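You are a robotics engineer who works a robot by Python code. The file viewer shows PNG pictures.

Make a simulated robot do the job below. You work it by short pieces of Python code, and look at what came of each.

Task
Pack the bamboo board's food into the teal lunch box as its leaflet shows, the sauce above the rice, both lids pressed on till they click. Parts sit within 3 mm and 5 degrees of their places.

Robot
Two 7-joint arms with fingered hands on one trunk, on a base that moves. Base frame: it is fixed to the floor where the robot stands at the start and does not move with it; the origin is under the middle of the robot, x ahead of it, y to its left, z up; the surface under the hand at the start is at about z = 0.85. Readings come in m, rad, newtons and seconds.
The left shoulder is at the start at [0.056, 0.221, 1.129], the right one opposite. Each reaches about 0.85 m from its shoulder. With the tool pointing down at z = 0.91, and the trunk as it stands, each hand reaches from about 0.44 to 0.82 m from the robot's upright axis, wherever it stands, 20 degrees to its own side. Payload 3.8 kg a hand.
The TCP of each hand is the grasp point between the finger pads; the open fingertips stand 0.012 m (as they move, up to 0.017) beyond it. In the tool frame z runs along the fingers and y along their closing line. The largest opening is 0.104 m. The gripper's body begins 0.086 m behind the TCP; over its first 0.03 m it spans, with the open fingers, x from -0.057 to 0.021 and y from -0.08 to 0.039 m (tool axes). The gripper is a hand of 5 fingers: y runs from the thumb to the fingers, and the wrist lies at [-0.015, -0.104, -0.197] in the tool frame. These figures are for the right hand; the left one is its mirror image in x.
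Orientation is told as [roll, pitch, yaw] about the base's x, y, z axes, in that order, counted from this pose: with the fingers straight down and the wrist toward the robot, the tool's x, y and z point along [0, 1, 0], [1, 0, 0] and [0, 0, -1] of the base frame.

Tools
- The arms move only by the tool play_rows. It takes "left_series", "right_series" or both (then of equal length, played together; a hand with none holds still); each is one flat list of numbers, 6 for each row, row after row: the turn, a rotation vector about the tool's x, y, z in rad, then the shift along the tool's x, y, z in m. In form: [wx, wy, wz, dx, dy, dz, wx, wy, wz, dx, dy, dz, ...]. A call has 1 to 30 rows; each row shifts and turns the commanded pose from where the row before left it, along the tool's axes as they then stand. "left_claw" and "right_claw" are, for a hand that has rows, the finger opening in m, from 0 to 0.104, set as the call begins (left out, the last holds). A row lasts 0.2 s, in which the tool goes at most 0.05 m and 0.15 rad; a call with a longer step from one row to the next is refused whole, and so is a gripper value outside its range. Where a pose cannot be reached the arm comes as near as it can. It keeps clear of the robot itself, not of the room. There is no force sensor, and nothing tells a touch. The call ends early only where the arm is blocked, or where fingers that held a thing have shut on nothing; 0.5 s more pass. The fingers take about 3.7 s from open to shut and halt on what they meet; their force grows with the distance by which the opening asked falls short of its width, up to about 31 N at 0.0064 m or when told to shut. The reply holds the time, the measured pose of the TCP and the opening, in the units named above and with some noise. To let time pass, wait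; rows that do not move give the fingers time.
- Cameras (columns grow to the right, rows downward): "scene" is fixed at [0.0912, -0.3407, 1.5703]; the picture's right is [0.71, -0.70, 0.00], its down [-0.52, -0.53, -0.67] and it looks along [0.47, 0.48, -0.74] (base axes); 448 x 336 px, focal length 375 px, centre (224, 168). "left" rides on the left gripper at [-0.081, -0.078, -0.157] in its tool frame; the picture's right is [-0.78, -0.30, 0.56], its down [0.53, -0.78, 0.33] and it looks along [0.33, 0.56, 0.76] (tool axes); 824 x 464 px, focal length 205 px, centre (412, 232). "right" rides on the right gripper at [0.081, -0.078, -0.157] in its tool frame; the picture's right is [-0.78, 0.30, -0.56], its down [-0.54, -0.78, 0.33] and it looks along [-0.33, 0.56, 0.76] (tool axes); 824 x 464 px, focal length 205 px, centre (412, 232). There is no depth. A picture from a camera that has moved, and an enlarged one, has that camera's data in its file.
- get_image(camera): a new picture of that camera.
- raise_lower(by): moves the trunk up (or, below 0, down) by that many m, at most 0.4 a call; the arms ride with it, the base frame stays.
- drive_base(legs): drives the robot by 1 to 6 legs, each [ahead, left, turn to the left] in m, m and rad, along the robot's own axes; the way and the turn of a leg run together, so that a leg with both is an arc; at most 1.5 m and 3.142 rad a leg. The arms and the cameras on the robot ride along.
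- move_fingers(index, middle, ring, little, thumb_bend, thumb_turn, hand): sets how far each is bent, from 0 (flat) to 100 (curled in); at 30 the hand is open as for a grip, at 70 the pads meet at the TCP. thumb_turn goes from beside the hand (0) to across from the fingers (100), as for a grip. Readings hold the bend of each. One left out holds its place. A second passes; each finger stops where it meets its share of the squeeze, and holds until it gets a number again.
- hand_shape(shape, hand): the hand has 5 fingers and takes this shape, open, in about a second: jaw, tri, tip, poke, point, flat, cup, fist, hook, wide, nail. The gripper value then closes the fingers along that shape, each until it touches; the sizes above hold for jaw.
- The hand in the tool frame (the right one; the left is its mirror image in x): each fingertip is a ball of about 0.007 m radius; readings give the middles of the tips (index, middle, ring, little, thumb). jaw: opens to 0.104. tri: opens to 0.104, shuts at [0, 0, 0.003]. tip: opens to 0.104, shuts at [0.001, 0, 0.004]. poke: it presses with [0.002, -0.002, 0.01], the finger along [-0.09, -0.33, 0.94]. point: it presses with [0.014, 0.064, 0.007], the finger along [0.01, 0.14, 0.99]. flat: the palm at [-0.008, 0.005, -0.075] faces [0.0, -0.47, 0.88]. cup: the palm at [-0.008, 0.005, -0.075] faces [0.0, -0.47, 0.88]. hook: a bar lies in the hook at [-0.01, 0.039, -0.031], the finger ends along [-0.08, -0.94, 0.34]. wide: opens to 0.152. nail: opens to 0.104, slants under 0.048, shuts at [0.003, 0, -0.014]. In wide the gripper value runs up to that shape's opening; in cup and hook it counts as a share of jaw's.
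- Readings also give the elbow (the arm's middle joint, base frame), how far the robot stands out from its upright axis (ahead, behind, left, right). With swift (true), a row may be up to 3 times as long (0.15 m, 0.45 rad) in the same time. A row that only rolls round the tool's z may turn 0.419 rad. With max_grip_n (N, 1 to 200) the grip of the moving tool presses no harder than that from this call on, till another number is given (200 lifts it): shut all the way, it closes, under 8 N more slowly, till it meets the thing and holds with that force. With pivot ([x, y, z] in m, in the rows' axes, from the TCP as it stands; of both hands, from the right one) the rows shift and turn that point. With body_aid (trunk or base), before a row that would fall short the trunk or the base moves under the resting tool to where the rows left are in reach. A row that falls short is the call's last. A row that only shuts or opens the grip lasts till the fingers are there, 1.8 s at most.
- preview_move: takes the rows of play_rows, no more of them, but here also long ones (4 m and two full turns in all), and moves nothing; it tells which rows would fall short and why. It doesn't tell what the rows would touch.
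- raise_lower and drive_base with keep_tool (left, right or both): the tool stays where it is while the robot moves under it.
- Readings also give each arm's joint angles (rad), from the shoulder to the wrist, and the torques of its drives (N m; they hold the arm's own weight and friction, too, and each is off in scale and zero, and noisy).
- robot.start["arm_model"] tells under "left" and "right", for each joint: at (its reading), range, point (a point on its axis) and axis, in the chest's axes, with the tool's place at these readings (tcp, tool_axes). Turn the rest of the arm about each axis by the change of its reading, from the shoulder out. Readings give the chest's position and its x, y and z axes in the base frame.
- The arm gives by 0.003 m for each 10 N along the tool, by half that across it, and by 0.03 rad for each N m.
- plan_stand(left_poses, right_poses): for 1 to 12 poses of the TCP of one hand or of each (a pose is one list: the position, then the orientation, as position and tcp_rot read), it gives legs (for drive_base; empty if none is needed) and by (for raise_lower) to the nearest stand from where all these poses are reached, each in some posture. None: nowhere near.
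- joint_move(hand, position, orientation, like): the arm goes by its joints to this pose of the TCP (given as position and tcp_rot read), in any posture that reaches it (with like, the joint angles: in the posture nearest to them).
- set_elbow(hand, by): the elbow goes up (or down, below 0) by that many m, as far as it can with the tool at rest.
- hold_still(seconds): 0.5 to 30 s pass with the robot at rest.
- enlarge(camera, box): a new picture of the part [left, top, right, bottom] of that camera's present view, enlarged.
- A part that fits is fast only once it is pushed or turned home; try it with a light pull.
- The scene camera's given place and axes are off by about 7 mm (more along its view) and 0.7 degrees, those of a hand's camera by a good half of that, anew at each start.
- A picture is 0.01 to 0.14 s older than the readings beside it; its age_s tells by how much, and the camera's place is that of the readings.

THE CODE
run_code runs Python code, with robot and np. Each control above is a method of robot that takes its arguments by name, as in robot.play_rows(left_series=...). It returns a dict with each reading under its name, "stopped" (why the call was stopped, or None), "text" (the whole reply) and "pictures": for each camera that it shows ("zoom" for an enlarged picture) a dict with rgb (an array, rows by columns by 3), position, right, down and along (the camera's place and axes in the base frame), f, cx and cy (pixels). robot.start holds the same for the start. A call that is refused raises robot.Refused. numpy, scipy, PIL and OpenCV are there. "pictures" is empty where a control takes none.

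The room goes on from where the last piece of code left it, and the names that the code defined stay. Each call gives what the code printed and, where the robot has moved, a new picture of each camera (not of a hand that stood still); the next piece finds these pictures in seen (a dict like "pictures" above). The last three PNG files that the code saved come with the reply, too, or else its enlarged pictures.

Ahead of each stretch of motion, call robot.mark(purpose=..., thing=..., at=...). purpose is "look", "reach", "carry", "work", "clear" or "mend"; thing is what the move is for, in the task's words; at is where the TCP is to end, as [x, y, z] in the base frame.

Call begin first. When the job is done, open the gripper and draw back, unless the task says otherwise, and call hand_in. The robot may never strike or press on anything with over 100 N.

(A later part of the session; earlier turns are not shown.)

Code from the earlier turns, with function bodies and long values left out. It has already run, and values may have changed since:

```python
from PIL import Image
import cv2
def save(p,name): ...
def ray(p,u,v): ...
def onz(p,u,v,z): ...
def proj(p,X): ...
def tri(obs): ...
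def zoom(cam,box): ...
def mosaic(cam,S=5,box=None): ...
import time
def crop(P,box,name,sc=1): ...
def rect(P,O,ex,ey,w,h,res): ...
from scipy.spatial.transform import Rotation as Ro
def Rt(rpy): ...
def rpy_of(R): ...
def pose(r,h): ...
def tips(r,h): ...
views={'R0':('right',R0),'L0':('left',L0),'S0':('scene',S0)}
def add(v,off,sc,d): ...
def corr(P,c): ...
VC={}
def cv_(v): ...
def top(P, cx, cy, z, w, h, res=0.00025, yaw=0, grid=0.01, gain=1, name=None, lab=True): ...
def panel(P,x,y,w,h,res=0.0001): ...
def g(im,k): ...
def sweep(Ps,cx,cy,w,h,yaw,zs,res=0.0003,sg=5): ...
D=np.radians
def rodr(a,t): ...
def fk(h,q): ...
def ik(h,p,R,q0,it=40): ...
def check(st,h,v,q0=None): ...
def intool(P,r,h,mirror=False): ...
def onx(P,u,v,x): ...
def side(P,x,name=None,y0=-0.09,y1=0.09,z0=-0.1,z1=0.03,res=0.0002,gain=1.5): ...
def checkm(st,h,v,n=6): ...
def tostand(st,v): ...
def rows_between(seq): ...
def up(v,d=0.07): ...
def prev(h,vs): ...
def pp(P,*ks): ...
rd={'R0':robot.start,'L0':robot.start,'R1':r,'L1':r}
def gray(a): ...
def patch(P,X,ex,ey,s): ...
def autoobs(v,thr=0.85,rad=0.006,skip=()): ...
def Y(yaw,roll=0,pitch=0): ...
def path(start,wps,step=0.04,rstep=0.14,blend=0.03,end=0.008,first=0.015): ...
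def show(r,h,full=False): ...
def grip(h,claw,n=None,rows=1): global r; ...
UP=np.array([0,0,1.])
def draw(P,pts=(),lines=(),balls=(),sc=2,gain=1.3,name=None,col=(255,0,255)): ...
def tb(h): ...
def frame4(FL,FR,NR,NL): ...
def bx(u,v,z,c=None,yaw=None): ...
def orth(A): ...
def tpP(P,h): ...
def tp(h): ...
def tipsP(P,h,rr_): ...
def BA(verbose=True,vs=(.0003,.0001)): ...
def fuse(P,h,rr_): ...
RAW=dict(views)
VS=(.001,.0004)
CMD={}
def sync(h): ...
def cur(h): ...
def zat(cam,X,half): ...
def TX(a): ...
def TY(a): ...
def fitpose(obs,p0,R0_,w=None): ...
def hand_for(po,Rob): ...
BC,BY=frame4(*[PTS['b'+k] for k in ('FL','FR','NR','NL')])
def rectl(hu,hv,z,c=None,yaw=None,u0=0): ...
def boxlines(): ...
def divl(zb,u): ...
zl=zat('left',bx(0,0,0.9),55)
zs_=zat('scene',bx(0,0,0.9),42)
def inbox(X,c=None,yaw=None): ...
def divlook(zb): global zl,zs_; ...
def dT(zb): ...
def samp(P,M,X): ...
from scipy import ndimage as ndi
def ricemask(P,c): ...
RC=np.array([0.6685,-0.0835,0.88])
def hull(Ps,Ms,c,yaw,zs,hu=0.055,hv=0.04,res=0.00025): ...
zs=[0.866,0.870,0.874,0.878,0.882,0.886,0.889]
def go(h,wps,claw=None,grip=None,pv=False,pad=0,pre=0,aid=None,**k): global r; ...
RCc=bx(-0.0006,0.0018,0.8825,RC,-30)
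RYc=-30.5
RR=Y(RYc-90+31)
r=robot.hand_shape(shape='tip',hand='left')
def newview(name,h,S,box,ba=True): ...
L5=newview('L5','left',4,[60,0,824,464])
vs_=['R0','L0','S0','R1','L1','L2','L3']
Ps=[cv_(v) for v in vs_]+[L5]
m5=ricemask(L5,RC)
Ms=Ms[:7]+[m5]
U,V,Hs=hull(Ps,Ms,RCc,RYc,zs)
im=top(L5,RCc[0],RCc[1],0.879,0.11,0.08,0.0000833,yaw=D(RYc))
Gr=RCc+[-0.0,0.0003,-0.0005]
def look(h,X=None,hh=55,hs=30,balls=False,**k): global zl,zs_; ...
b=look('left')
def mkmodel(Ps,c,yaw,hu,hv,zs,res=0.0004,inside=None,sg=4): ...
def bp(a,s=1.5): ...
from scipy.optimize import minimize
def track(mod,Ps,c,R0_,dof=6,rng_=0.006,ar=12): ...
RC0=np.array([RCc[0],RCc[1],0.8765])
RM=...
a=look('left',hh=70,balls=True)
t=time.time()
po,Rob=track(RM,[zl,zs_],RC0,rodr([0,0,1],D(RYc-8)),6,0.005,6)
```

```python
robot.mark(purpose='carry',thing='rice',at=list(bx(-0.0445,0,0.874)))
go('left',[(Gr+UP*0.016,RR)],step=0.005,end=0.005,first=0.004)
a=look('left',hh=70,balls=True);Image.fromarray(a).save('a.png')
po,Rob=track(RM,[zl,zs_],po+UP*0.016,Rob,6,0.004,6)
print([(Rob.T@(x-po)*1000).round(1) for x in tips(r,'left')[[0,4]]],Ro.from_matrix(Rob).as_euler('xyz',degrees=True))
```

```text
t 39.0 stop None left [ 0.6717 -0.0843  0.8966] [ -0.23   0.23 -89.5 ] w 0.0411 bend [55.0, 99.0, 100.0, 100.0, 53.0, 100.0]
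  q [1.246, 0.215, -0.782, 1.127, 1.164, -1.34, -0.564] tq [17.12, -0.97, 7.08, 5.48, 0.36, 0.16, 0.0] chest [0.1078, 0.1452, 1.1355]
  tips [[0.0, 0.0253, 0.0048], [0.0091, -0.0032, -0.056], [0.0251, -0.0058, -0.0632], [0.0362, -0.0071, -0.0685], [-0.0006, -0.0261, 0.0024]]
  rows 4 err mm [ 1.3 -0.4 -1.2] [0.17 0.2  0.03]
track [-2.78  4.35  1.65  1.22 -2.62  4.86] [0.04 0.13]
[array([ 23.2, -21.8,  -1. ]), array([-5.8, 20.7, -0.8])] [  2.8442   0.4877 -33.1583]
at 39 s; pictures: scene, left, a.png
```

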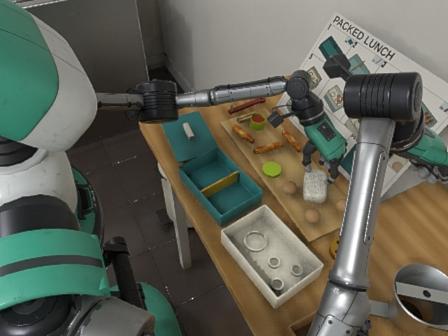

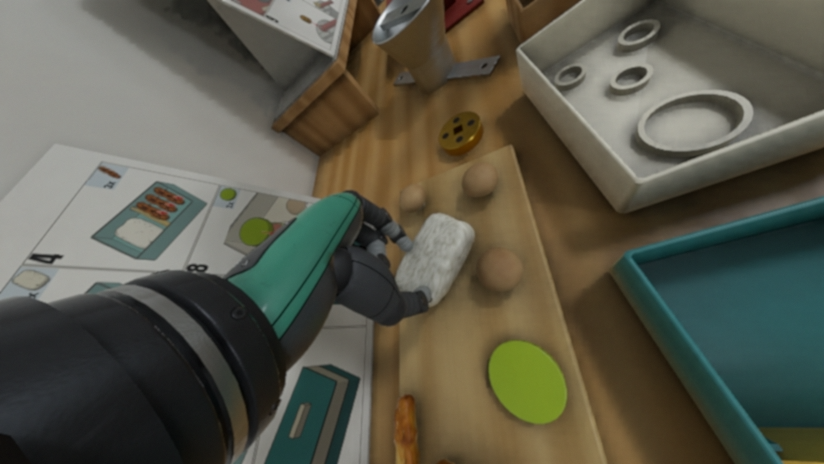

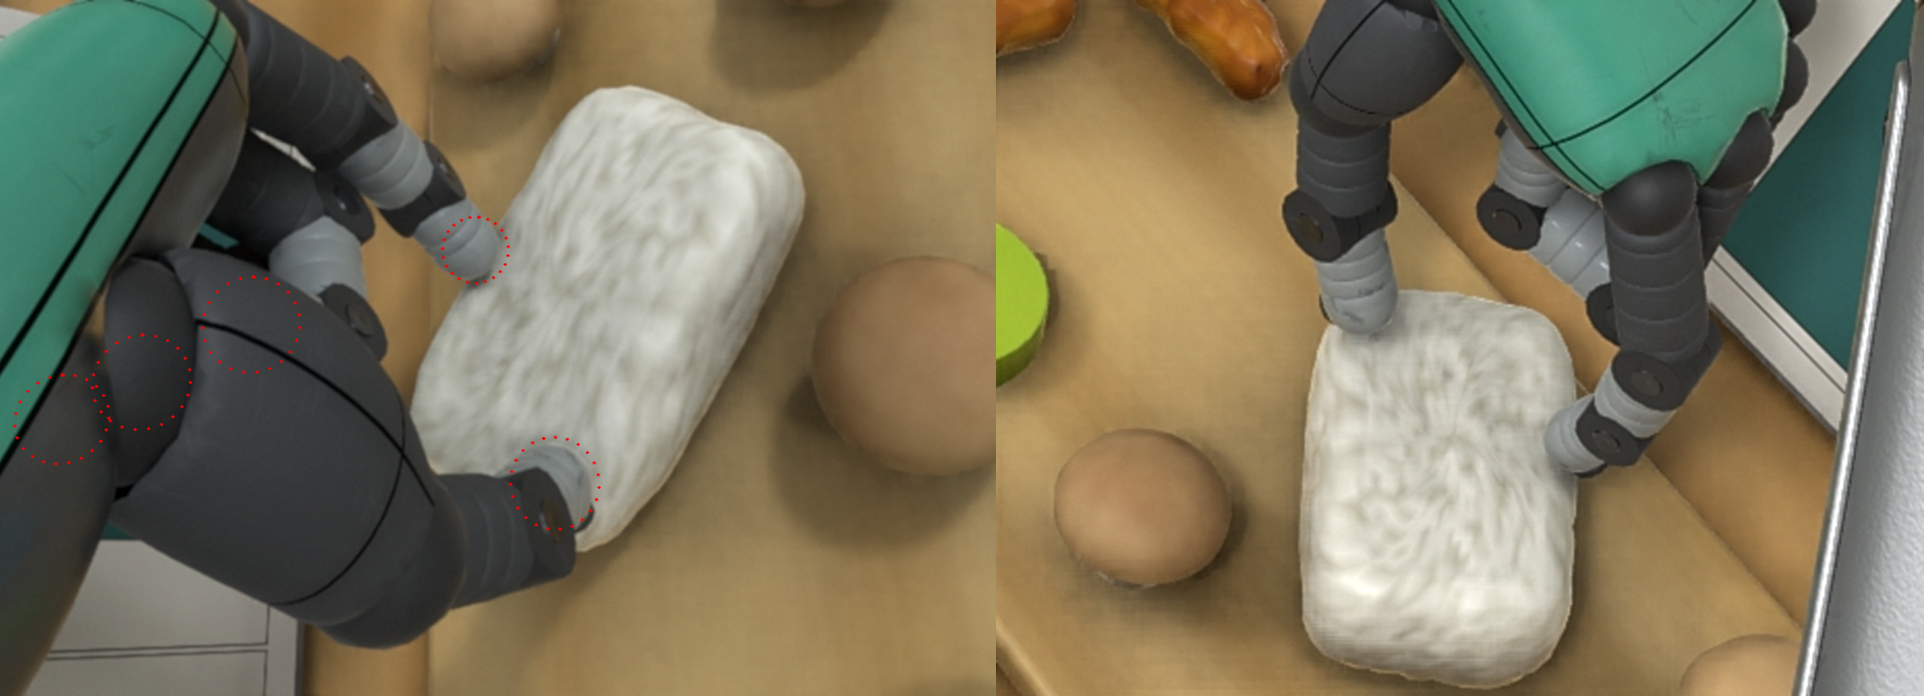

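```python
import os
fs=sorted([f for f in os.listdir('.') if f[0].isdigit()],key=lambda f:int(f.split('_')[0]));print(fs[-16:])
print(Image.open(fs[-1]).info)
po,Rob=track(RM,[zl,zs_],RC0+[-0.005,-0.003,0],rodr([0,0,1],D(-57)),6,0.008,8)
print(po,[(Rob.T@(x-po)*1000).round(1) for x in tips(r,'left')[[0,4]]],Ro.from_matrix(Rob).as_euler('xyz',degrees=True))
```

```text
[]
Traceback (most recent call last):
  File "code43", line 4, in <module>
    print(Image.open(fs[-1]).info)
                     ~~^^^^
IndexError: list index out of range
at 39 s; pictures: none, as the robot has not moved
```

```python
po,Rob=track(RM,[zl,zs_],RC0+[-0.005,-0.003,0],rodr([0,0,1],D(-57)),6,0.008,8)
print(po,[(Rob.T@(x-po)*1000).round(1) for x in tips(r,'left')[[0,4]]],Ro.from_matrix(Rob).as_euler('xyz',degrees=True))
zr=zat('right',po,50);draw(zr,balls=tb('left'),name='a.png',gain=1.6)
crop(RAW['L3'][1],[1330,380,1700,760],'b.png',3.5)
```

```text
track [-8.47 -3.59 -0.58  1.72  0.68  0.62] [0.8  0.78]
[ 0.6569 -0.0905  0.8759] [array([23.7,  2. , 16.5]), array([-19.7,  29.6,  17.6])] [  0.3737   1.8132 -56.3704]
at 39 s; pictures: a.png, b.png
```

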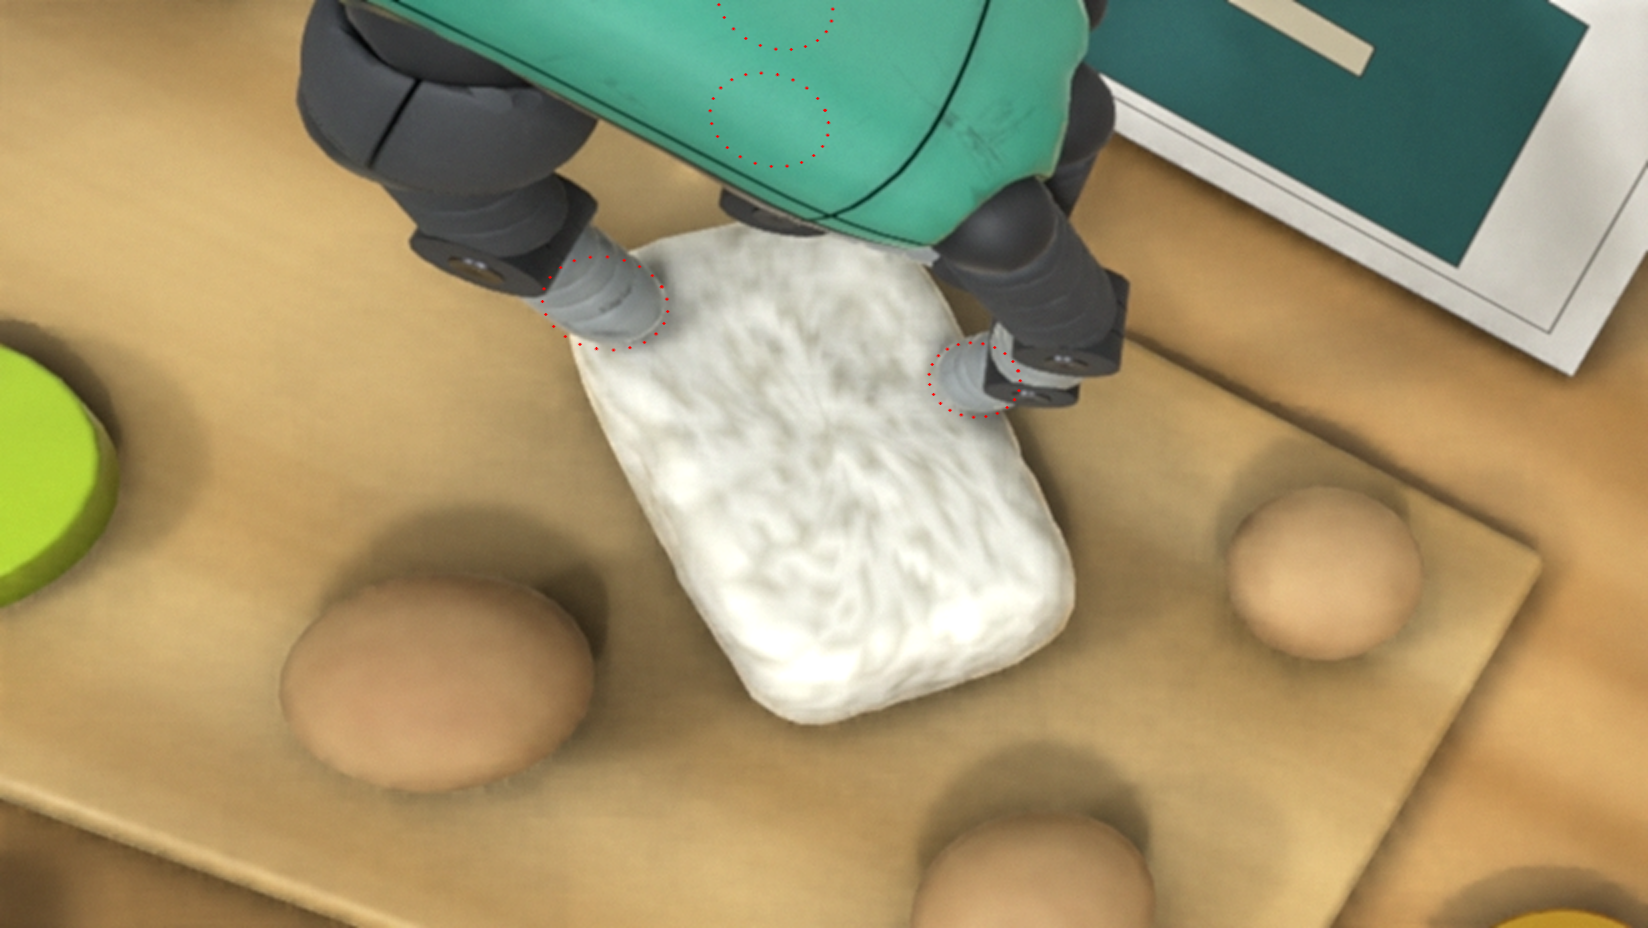

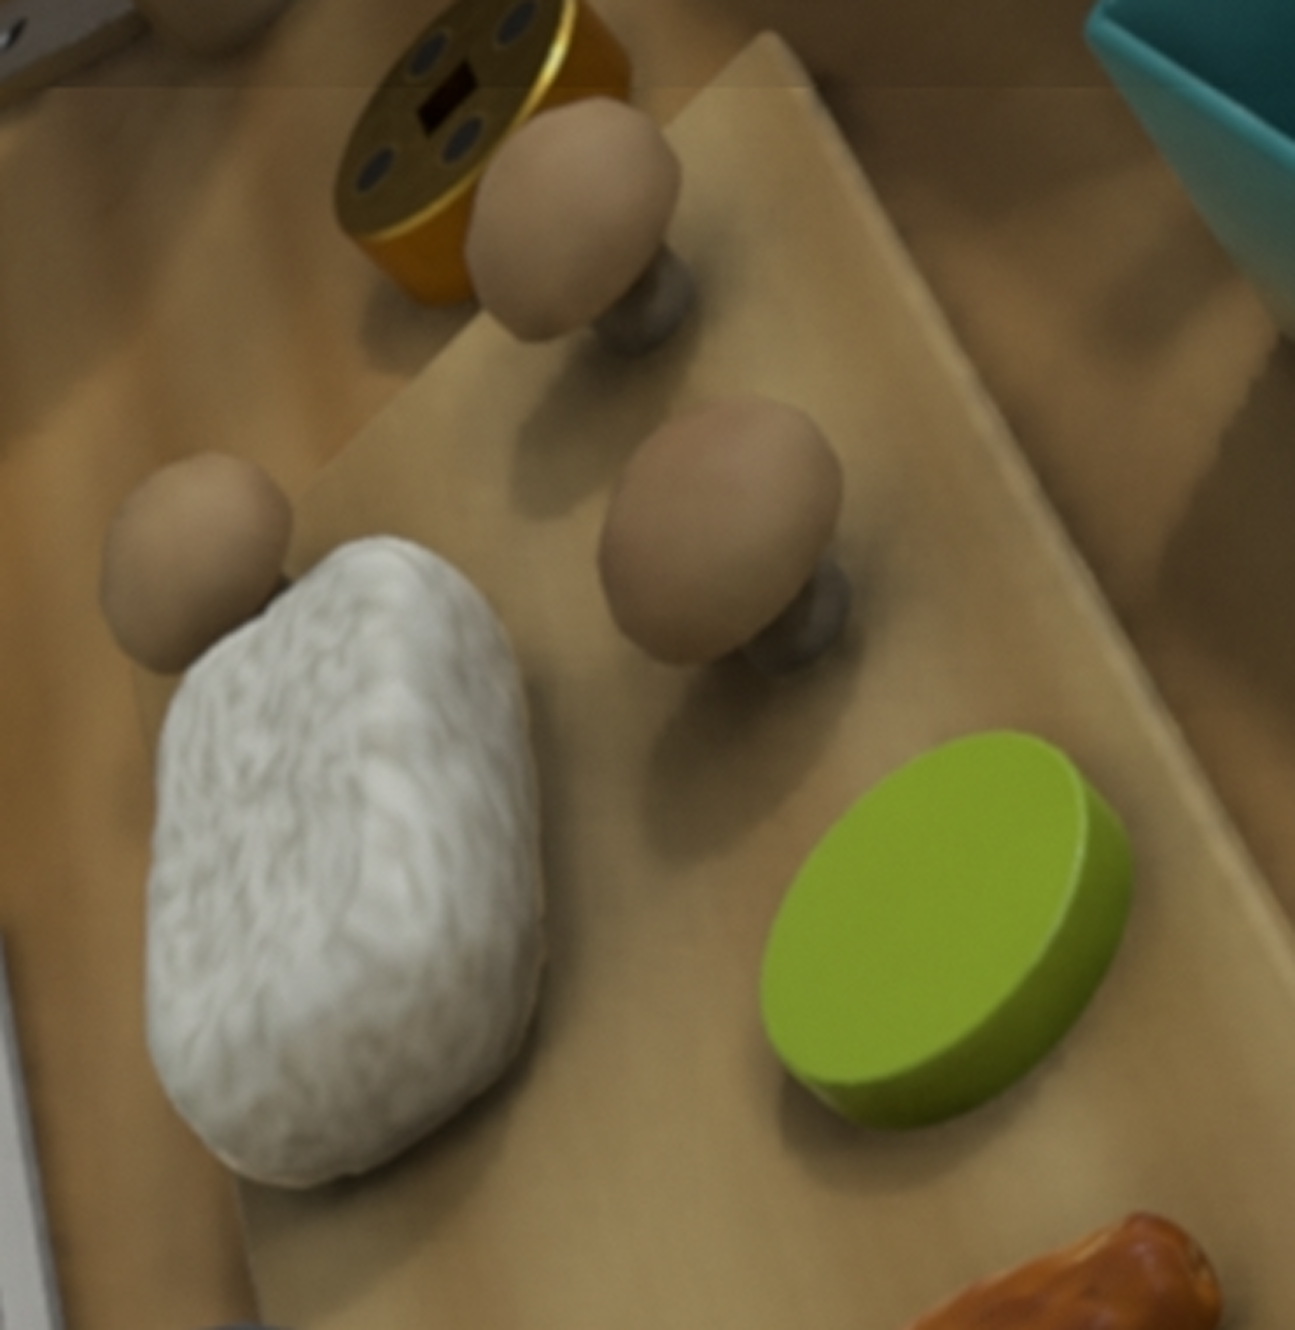

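```python
MU=[]
for a,b,c in [((1124,1125),(1084,480),(938,626)),((1351,1351),(1527,358),(1076,794)),((1570,1208),(1397,153),(1262,736))]:
    X,e=tri([(cv_('R0'),500+a[0],300+a[1]),(cv_('L0'),2550+b[0]/0.8,500+b[1]/0.8),(cv_('S0'),800+c[0],500+c[1])]);MU.append(X);print(X,e,(Rob.T@(X-po)*1000).round(1))
RP2=po.copy();RY2=-56.4
def pvw(h,wps):
    print(robot.preview_move(**{h+'_series':rows_between([CMD[h]]+[(np.array(a,float),b) for a,b in wps])})['text'].split('\n')[0])
Gr=np.array([po[0],po[1],0.884])
pvw('left',[(Gr,Y(RY2)),(Gr+UP*0.06,Y(RY2)),(bx(-0.044,0,0.94),Y(BY+90)),(bx(-0.044,0,0.895),Y(BY+90))])
st=(0.0938,0.1514,-0.39,0)
c=checkm(st,'left',list(bx(-0.044,0,0.9))+[0,0,D(BY+90)],10);print(c)
print(robot.plan_stand(right_poses=[[float(a) for a in list(bx(-0.044,0,0.9))+[0,0,D(BY+90)]]])['text'])
```

```text
[ 0.607  -0.0531  0.8783] [0.0005, 0.0004, 0.0005] [-58.8 -20.9   0.6]
[ 0.579  -0.1394  0.8784] [0.0005, 0.0003, 0.0003] [ -2.5 -91.9   3. ]
[ 0.6515 -0.1739  0.8782] [0.0006, 0.0003, 0.0005] [ 66.3 -50.6   4.7]
every row is in reach
(np.float64(-0.01682559183861688), array([ 2.4897,  0.1195, -2.4259,  1.9306,  2.1688, -1.4292,  3.002 ]), array([0.4462, 0.2619, 1.314 ]))
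legs: []
by: 0.0
at 39 s; pictures: scene
```

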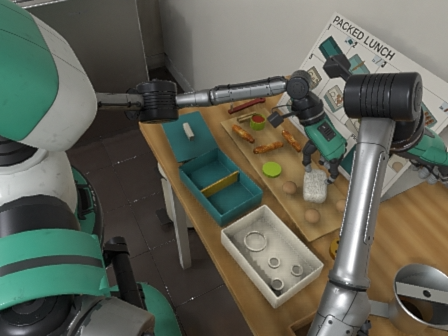

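```python
Gr=bx(-0.001,0.0025,0.884,RP2,RY2);RR=Y(RY2)
robot.mark(purpose='mend',thing='rice',at=list(Gr))
p,R=CMD['left']
go('left',[(p+UP*0.012,R),(Gr+UP*0.03,RR)],claw=0.09,step=0.02,first=0.012,blend=0.004)
r=robot.hand_shape(shape='tri',hand='left');show(r,'left')
a=look('left',RP2,hh=70);Image.fromarray(a).save('a.png')
po,Rob=track(RM,[zl,zs_],RP2,rodr([0,0,1],D(RY2)),6,0.003,4);print(po,Ro.from_matrix(Rob).as_euler('xyz',degrees=True))
```

```text
t 40.8 stop None left [ 0.6578 -0.0913  0.9113] [  0.06   0.06 -56.49] w 0.0897 bend [35.0, 93.0, 95.0, 96.0, 36.0, 98.0]
  q [1.197, 0.262, -0.859, 1.431, 0.777, -1.344, 0.234] tq [17.2, -1.31, 7.65, 5.36, -0.25, 0.51, 0.01] chest [0.108, 0.1451, 1.135]
  tips [[-0.0002, 0.0519, 0.0052], [0.0091, -0.0042, -0.0462], [0.0246, -0.0065, -0.0558], [0.0358, -0.0083, -0.062], [-0.0003, -0.0522, 0.0032]]
  rows 6 err mm [-1.2  0.4 -1.8] [ 0.09  0.02 -0.05]
t 41.7 stop None left [ 0.6582 -0.0929  0.9126] [  0.06   0.11 -56.61] w 0.1 bend [31.0, 33.0, 95.0, 96.0, 33.0, 97.0]
  q [1.201, 0.26, -0.859, 1.428, 0.778, -1.344, 0.23] tq [16.28, -1.06, 7.9, 5.96, -0.16, 0.63, 0.04] chest [0.108, 0.145, 1.135]
  tips [[-0.0079, 0.0592, 0.0031], [0.0091, 0.0549, 0.0044], [0.0246, -0.0065, -0.0558], [0.0358, -0.0083, -0.062], [0.0004, -0.0596, 0.0026]]
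track [-0.87  1.03 -0.69 -0.26 -0.17 -1.2 ] [0.73 0.85]
[ 0.656  -0.0894  0.8752] [  0.0027  -0.3089 -57.6048]
at 42 s; pictures: scene, left, a.png
```

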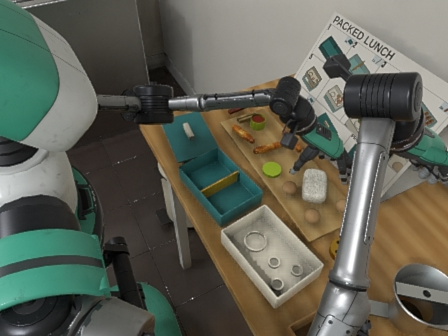

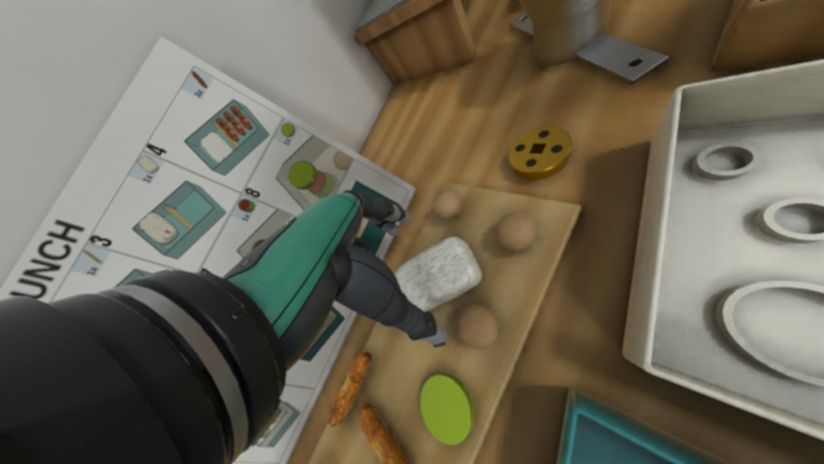

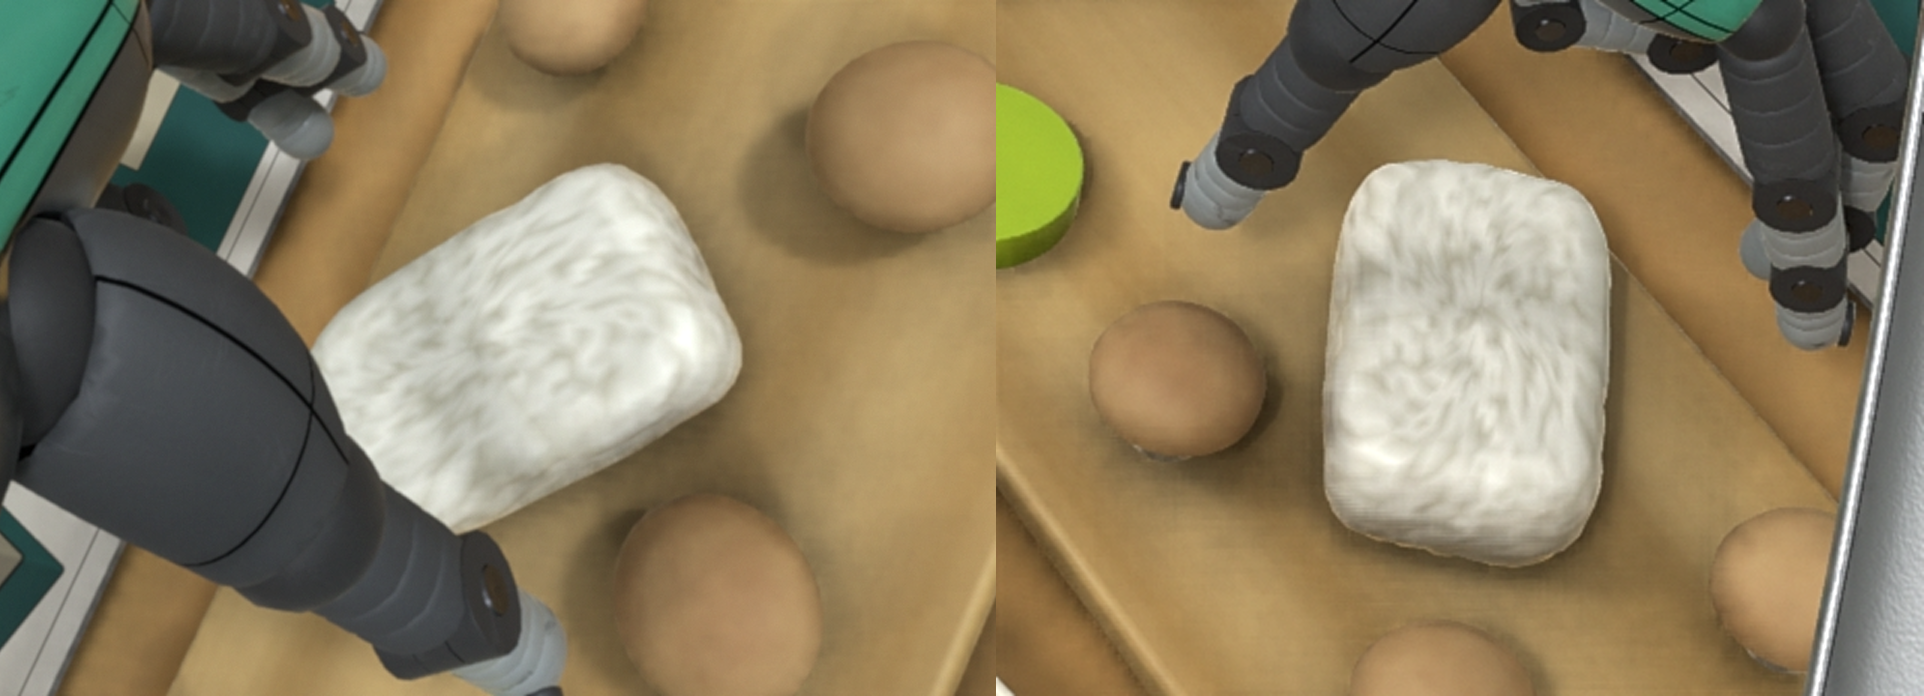

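```python
RP2=po.copy();RP2[2]=0.876;RY2=-57.6
Gr=bx(-0.0003,0.0012,0.8835,RP2,RY2);RR=Y(RY2)
robot.mark(purpose='reach',thing='rice',at=list(Gr))
go('left',[(Gr,RR)],claw=0.066,pre=1,step=0.012,first=0.01,end=0.004)
a=look('left',RP2,hh=70)
grip('left',0.0,6,rows=2)
b=look('left',RP2,hh=70);Image.fromarray(np.vstack([a,b])).save('a.png')
def ricerep(c,R0_,rng_=0.003,ar=4):
    global po,Rob
    po,Rob=track(RM,[zl,zs_],c,R0_,6,rng_,ar);p,R=cur('left')
    print(po,Ro.from_matrix(Rob).as_euler('xyz',degrees=True),[(Rob.T@(p+R@x-po)*1000).round(1) for x in np.array(r['left_fingertips'])[[0,1,4]]])
ricerep(RP2,rodr([0,0,1],D(RY2)))
```

```text
t 44.3 stop None left [ 0.6555 -0.0901  0.8833] [  0.17   0.29 -57.93] w 0.0667 bend [45.0, 45.0, 95.0, 96.0, 44.0, 99.0]
  q [1.148, 0.274, -0.873, 1.426, 0.77, -1.288, 0.199] tq [16.27, -1.21, 7.52, 5.89, -0.14, 0.55, 0.02] chest [0.108, 0.145, 1.135]
  tips [[-0.009, 0.0399, 0.004], [0.0088, 0.0404, 0.004], [0.0246, -0.0065, -0.0558], [0.0372, -0.0081, -0.0613], [0.0, -0.0409, 0.0033]]
  rows 6 err mm [-0.9  0.7 -0. ] [ 0.26 -0.02 -0.25]
t 46.8 stop None left [ 0.6561 -0.0901  0.8829] [  0.17   0.29 -57.93] w 0.0437 bend [54.0, 54.0, 100.0, 100.0, 51.0, 100.0]
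  q [1.148, 0.274, -0.873, 1.431, 0.768, -1.292, 0.202] tq [17.3, -1.14, 7.88, 5.98, -0.16, 0.62, 0.08] chest [0.1081, 0.145, 1.135]
  tips [[-0.009, 0.028, 0.0042], [0.0088, 0.0277, 0.004], [0.0254, -0.0053, -0.0649], [0.037, -0.0059, -0.0701], [0.0002, -0.0297, 0.003]]
track [-1.95  3.02  0.21 12.01  2.83  2.01] [0.55 0.45]
[ 0.6541 -0.0864  0.8762] [  4.3101  11.5766 -55.1468] [array([ 30.1, -10.7,   9.7]), array([30.6,  7.1,  8.7]), array([-26.3,   0.5,  -1.2])]
at 47 s; pictures: scene, left, a.png
```

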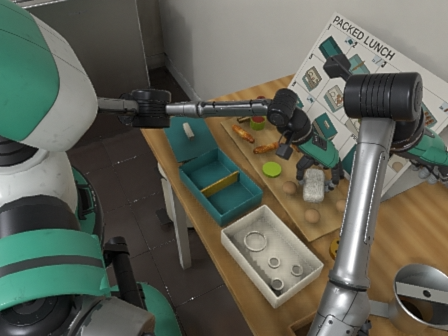

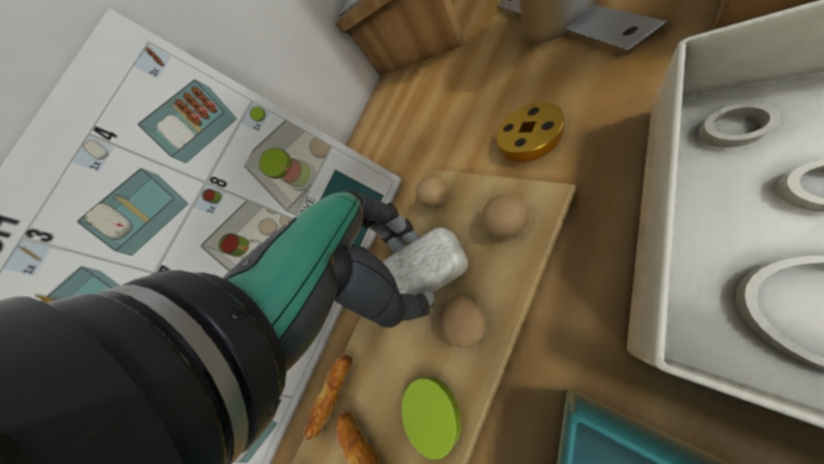

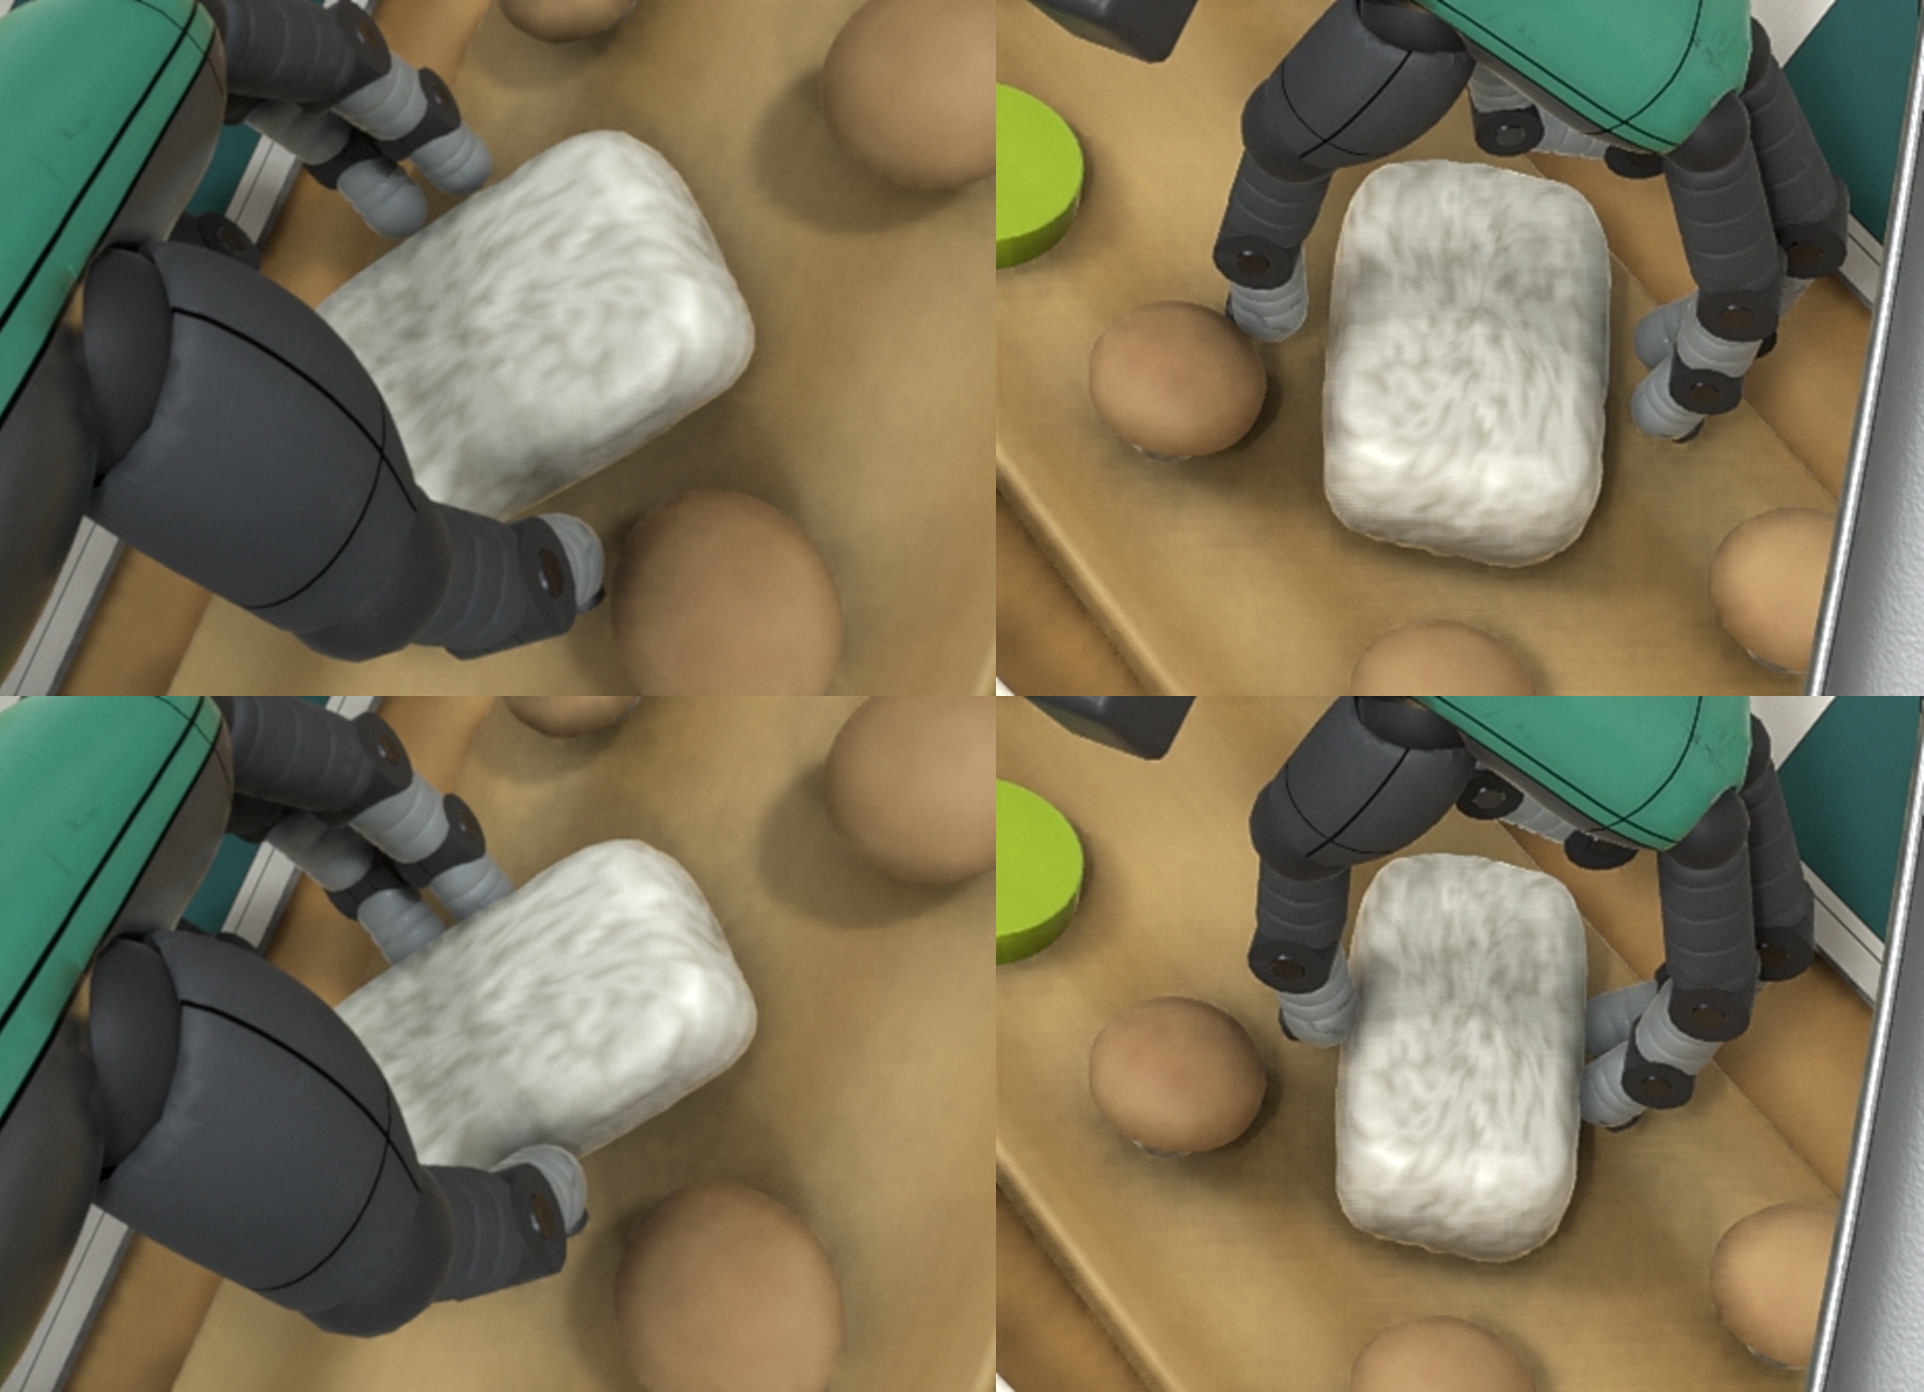

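```python
def intoolc(P,h):
    p,R=cur(h);Q=dict(P);Q['position']=R.T@(P['position']-p)
    for k in ('right','down','along'): Q[k]=R.T@P[k]
    return Q
robot.mark(purpose='carry',thing='rice',at=list(bx(-0.045,0,0.88)))
go('left',[(Gr+UP*0.02,RR)],step=0.008,first=0.005,end=0.008)
a=look('left',hh=70);Image.fromarray(np.vstack([b,a])).save('a.png')
Q=intoolc(zs_,'left');print(Q['position'])
Image.fromarray(np.hstack([side(Q,0.0,y0=-0.07,y1=0.0,z0=-0.07,res=0.00012),side(Q,0.009,y0=0.0,y1=0.08,z0=-0.07,res=0.00012),side(Q,-0.009,y0=0.0,y1=0.08,z0=-0.07,res=0.00012)])).save('b.png')
```

```text
t 48.1 stop None left [ 0.6551 -0.0902  0.9044] [  0.17   0.29 -57.93] w 0.0426 bend [55.0, 55.0, 100.0, 100.0, 52.0, 100.0]
  q [1.18, 0.269, -0.857, 1.436, 0.782, -1.33, 0.206] tq [17.32, -1.52, 7.99, 5.9, 0.01, 0.65, -0.04] chest [0.1082, 0.1451, 1.135]
  tips [[-0.0088, 0.027, 0.0039], [0.0091, 0.0277, 0.0034], [0.0252, -0.0037, -0.0657], [0.037, -0.0059, -0.0701], [0.0002, -0.0297, 0.003]]
  rows 4 err mm [-1.3 -0.2  0.6] [ 0.31  0.   -0.29]
[-0.6064 -0.0942 -0.6612]
at 48 s; pictures: scene, left, a.png, b.png
```

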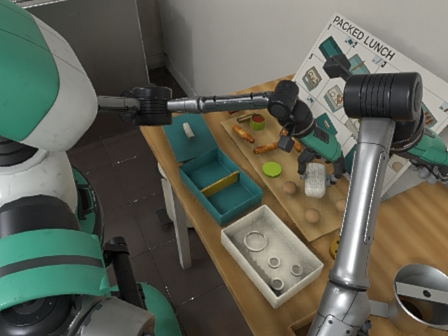

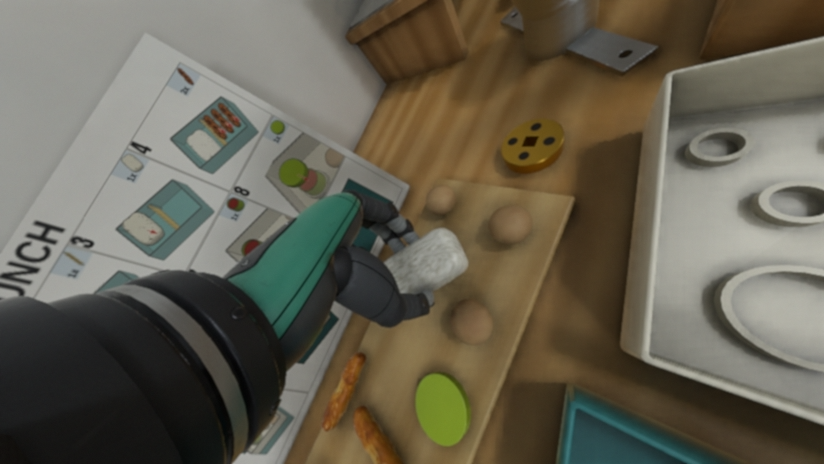

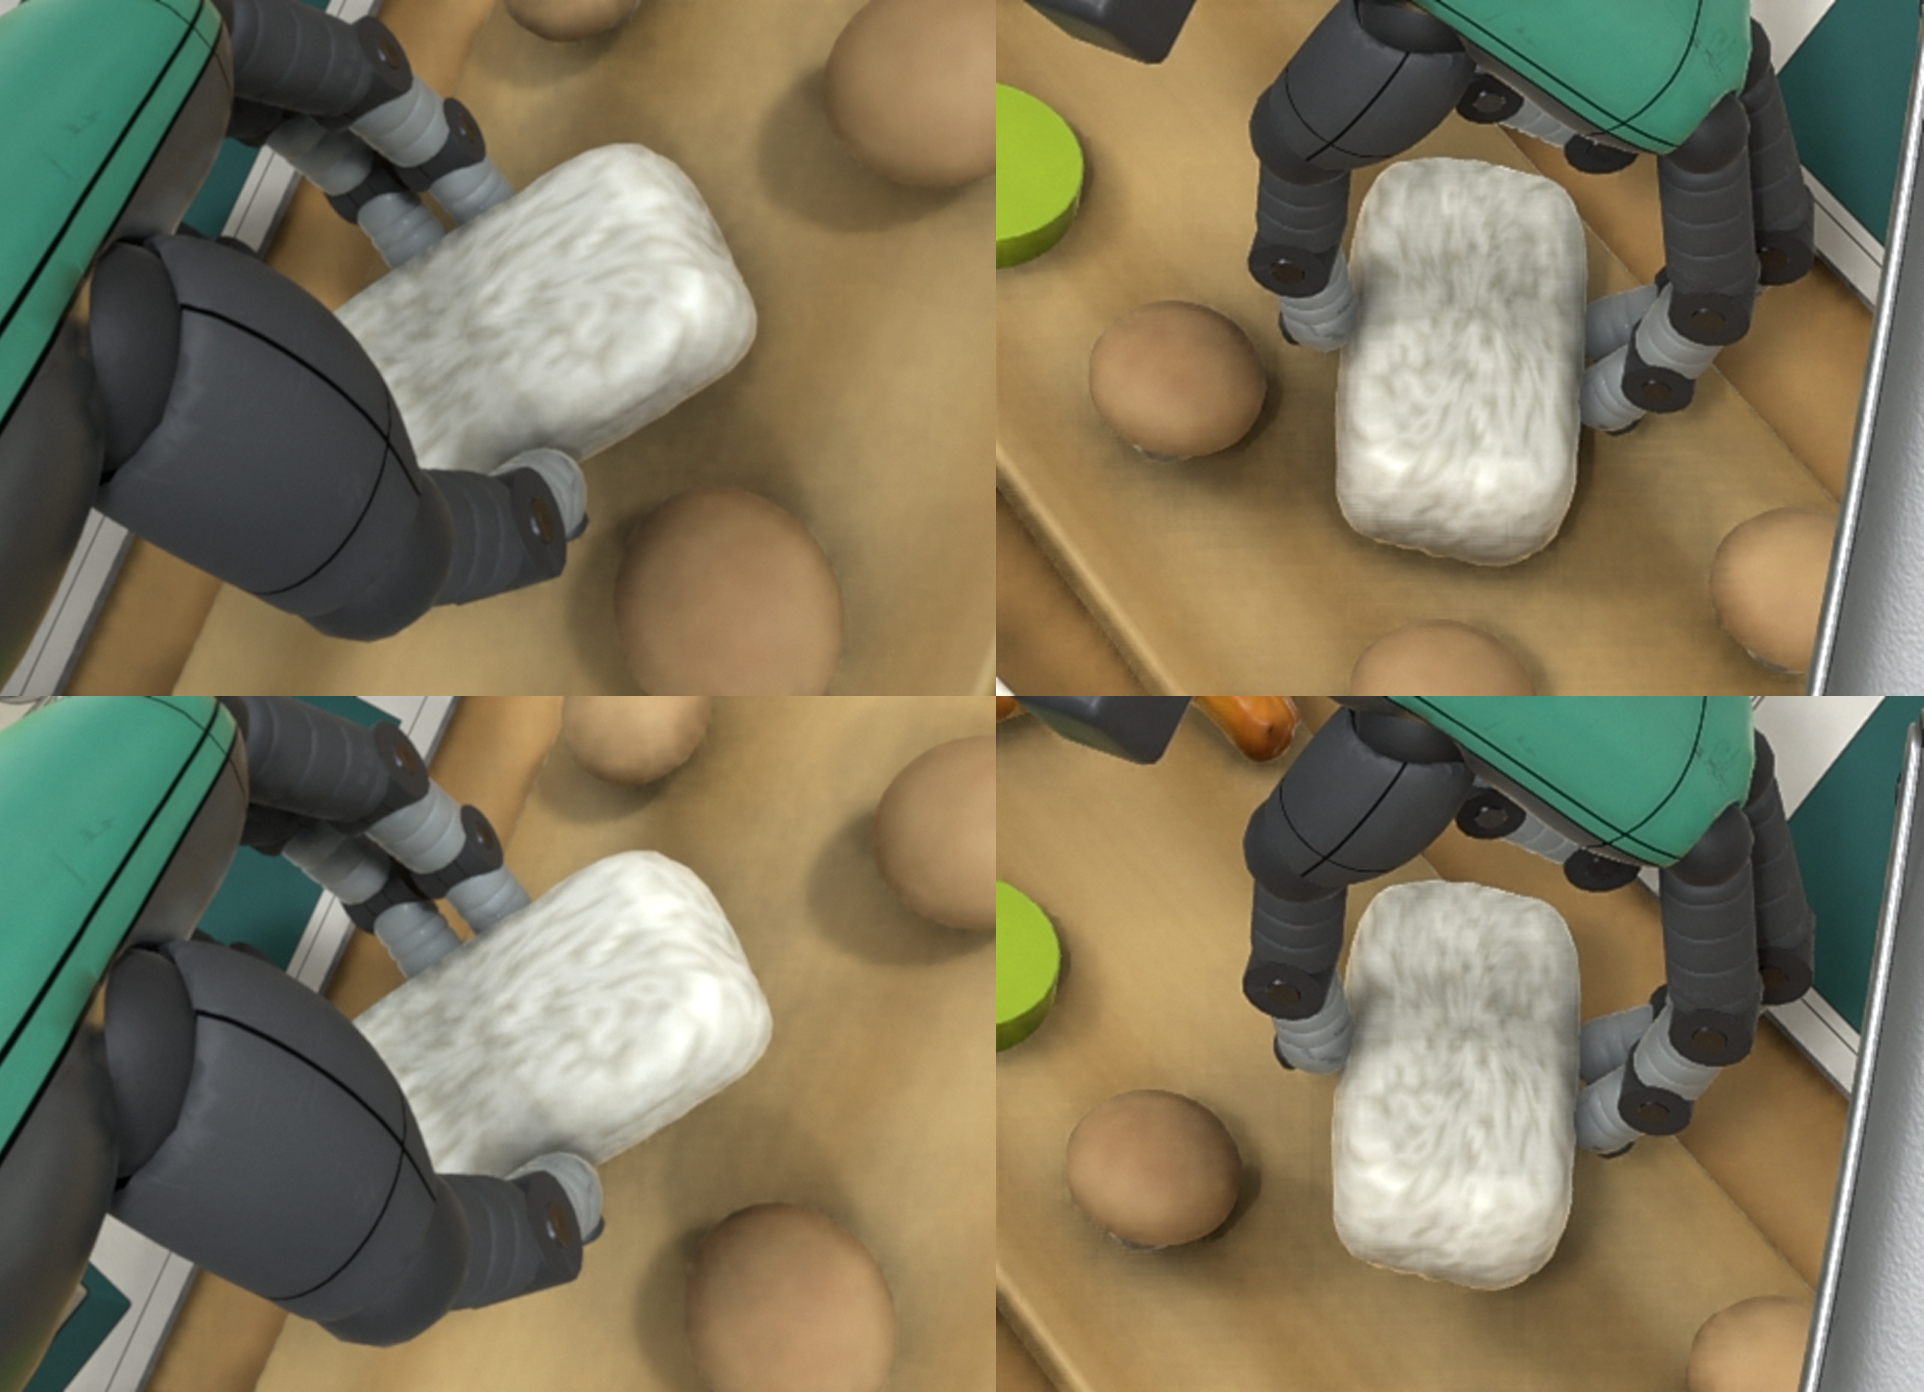

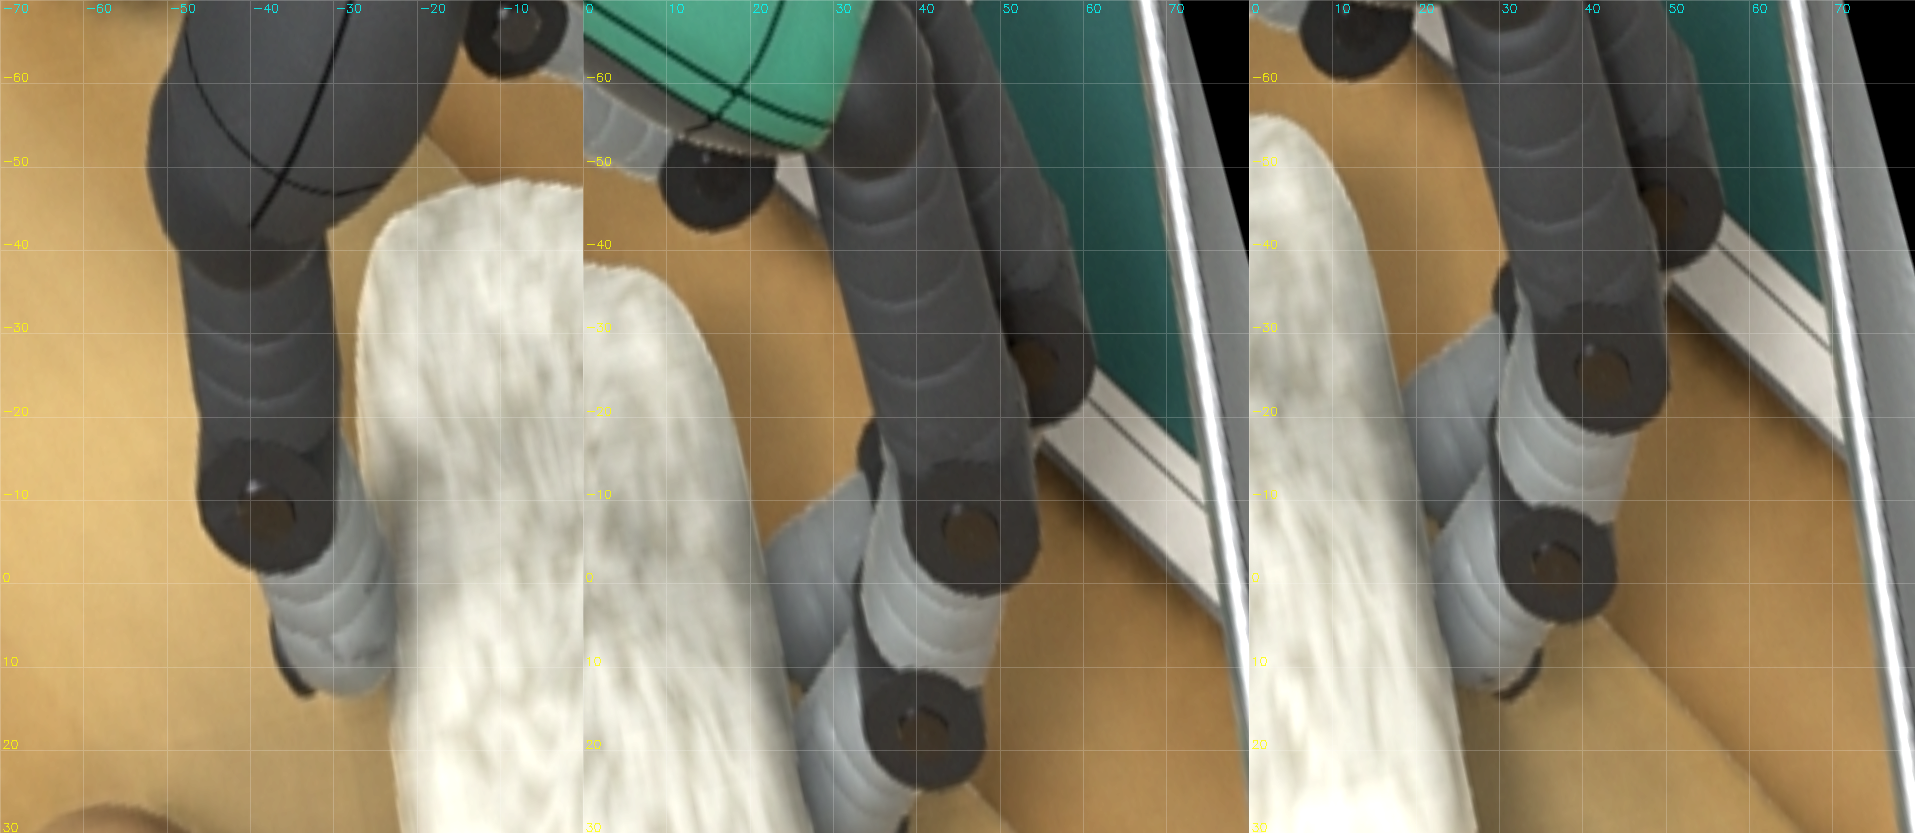

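```python
RB=Y(BY-90)
go('left',[(Gr+UP*0.055,RR),(bx(-0.0428,0,0.938),RB),(bx(-0.0428,0,0.908),RB)],step=0.03,first=0.012,end=0.008,blend=0.015)
a=look('left',hh=70,hs=36,lines=boxlines()[:1]+[rectl(.0275,.047,0.9005,u0=-0.045)]);Image.fromarray(a).save('a.png')
RMs=dict(RM);RMs['M']=RM['M']*[0.83,1.02,1.03]
po,Rob=track(RMs,[zl,zs_],bx(-0.044,0,0.9005),rodr([0,0,1],D(BY-90)),6,0.003,4);print(inbox(po),Ro.from_matrix(Rob).as_euler('xyz',degrees=True),inbox(cur('left')[0]))
```

```text
t 51.3 stop None left [0.5071 0.1155 0.9089] [ -0.17   0.34 -99.81] w 0.0426 bend [55.0, 55.0, 100.0, 100.0, 52.0, 100.0]
  q [0.71, 0.922, -0.504, 2.208, 1.466, -1.412, -0.422] tq [10.62, 3.62, 8.16, 3.76, 0.31, 0.66, 0.05] chest [0.1081, 0.1452, 1.1352]
  tips [[-0.0088, 0.027, 0.0039], [0.0091, 0.0277, 0.0034], [0.0252, -0.0037, -0.0657], [0.037, -0.0059, -0.0701], [0.0002, -0.0297, 0.003]]
  rows 14 err mm [ 1.  -0.   0.3] [ 0.36  0.11 -0.23]
track [ 0.49  0.93  1.25 -0.17  0.47  0.3 ] [0.51 0.34]
[-44.9945   0.3307 901.7477] [ -0.4393  -0.246  -99.2072] [-42.9243   0.9629 908.2525]
at 51 s; pictures: scene, left, a.png
```

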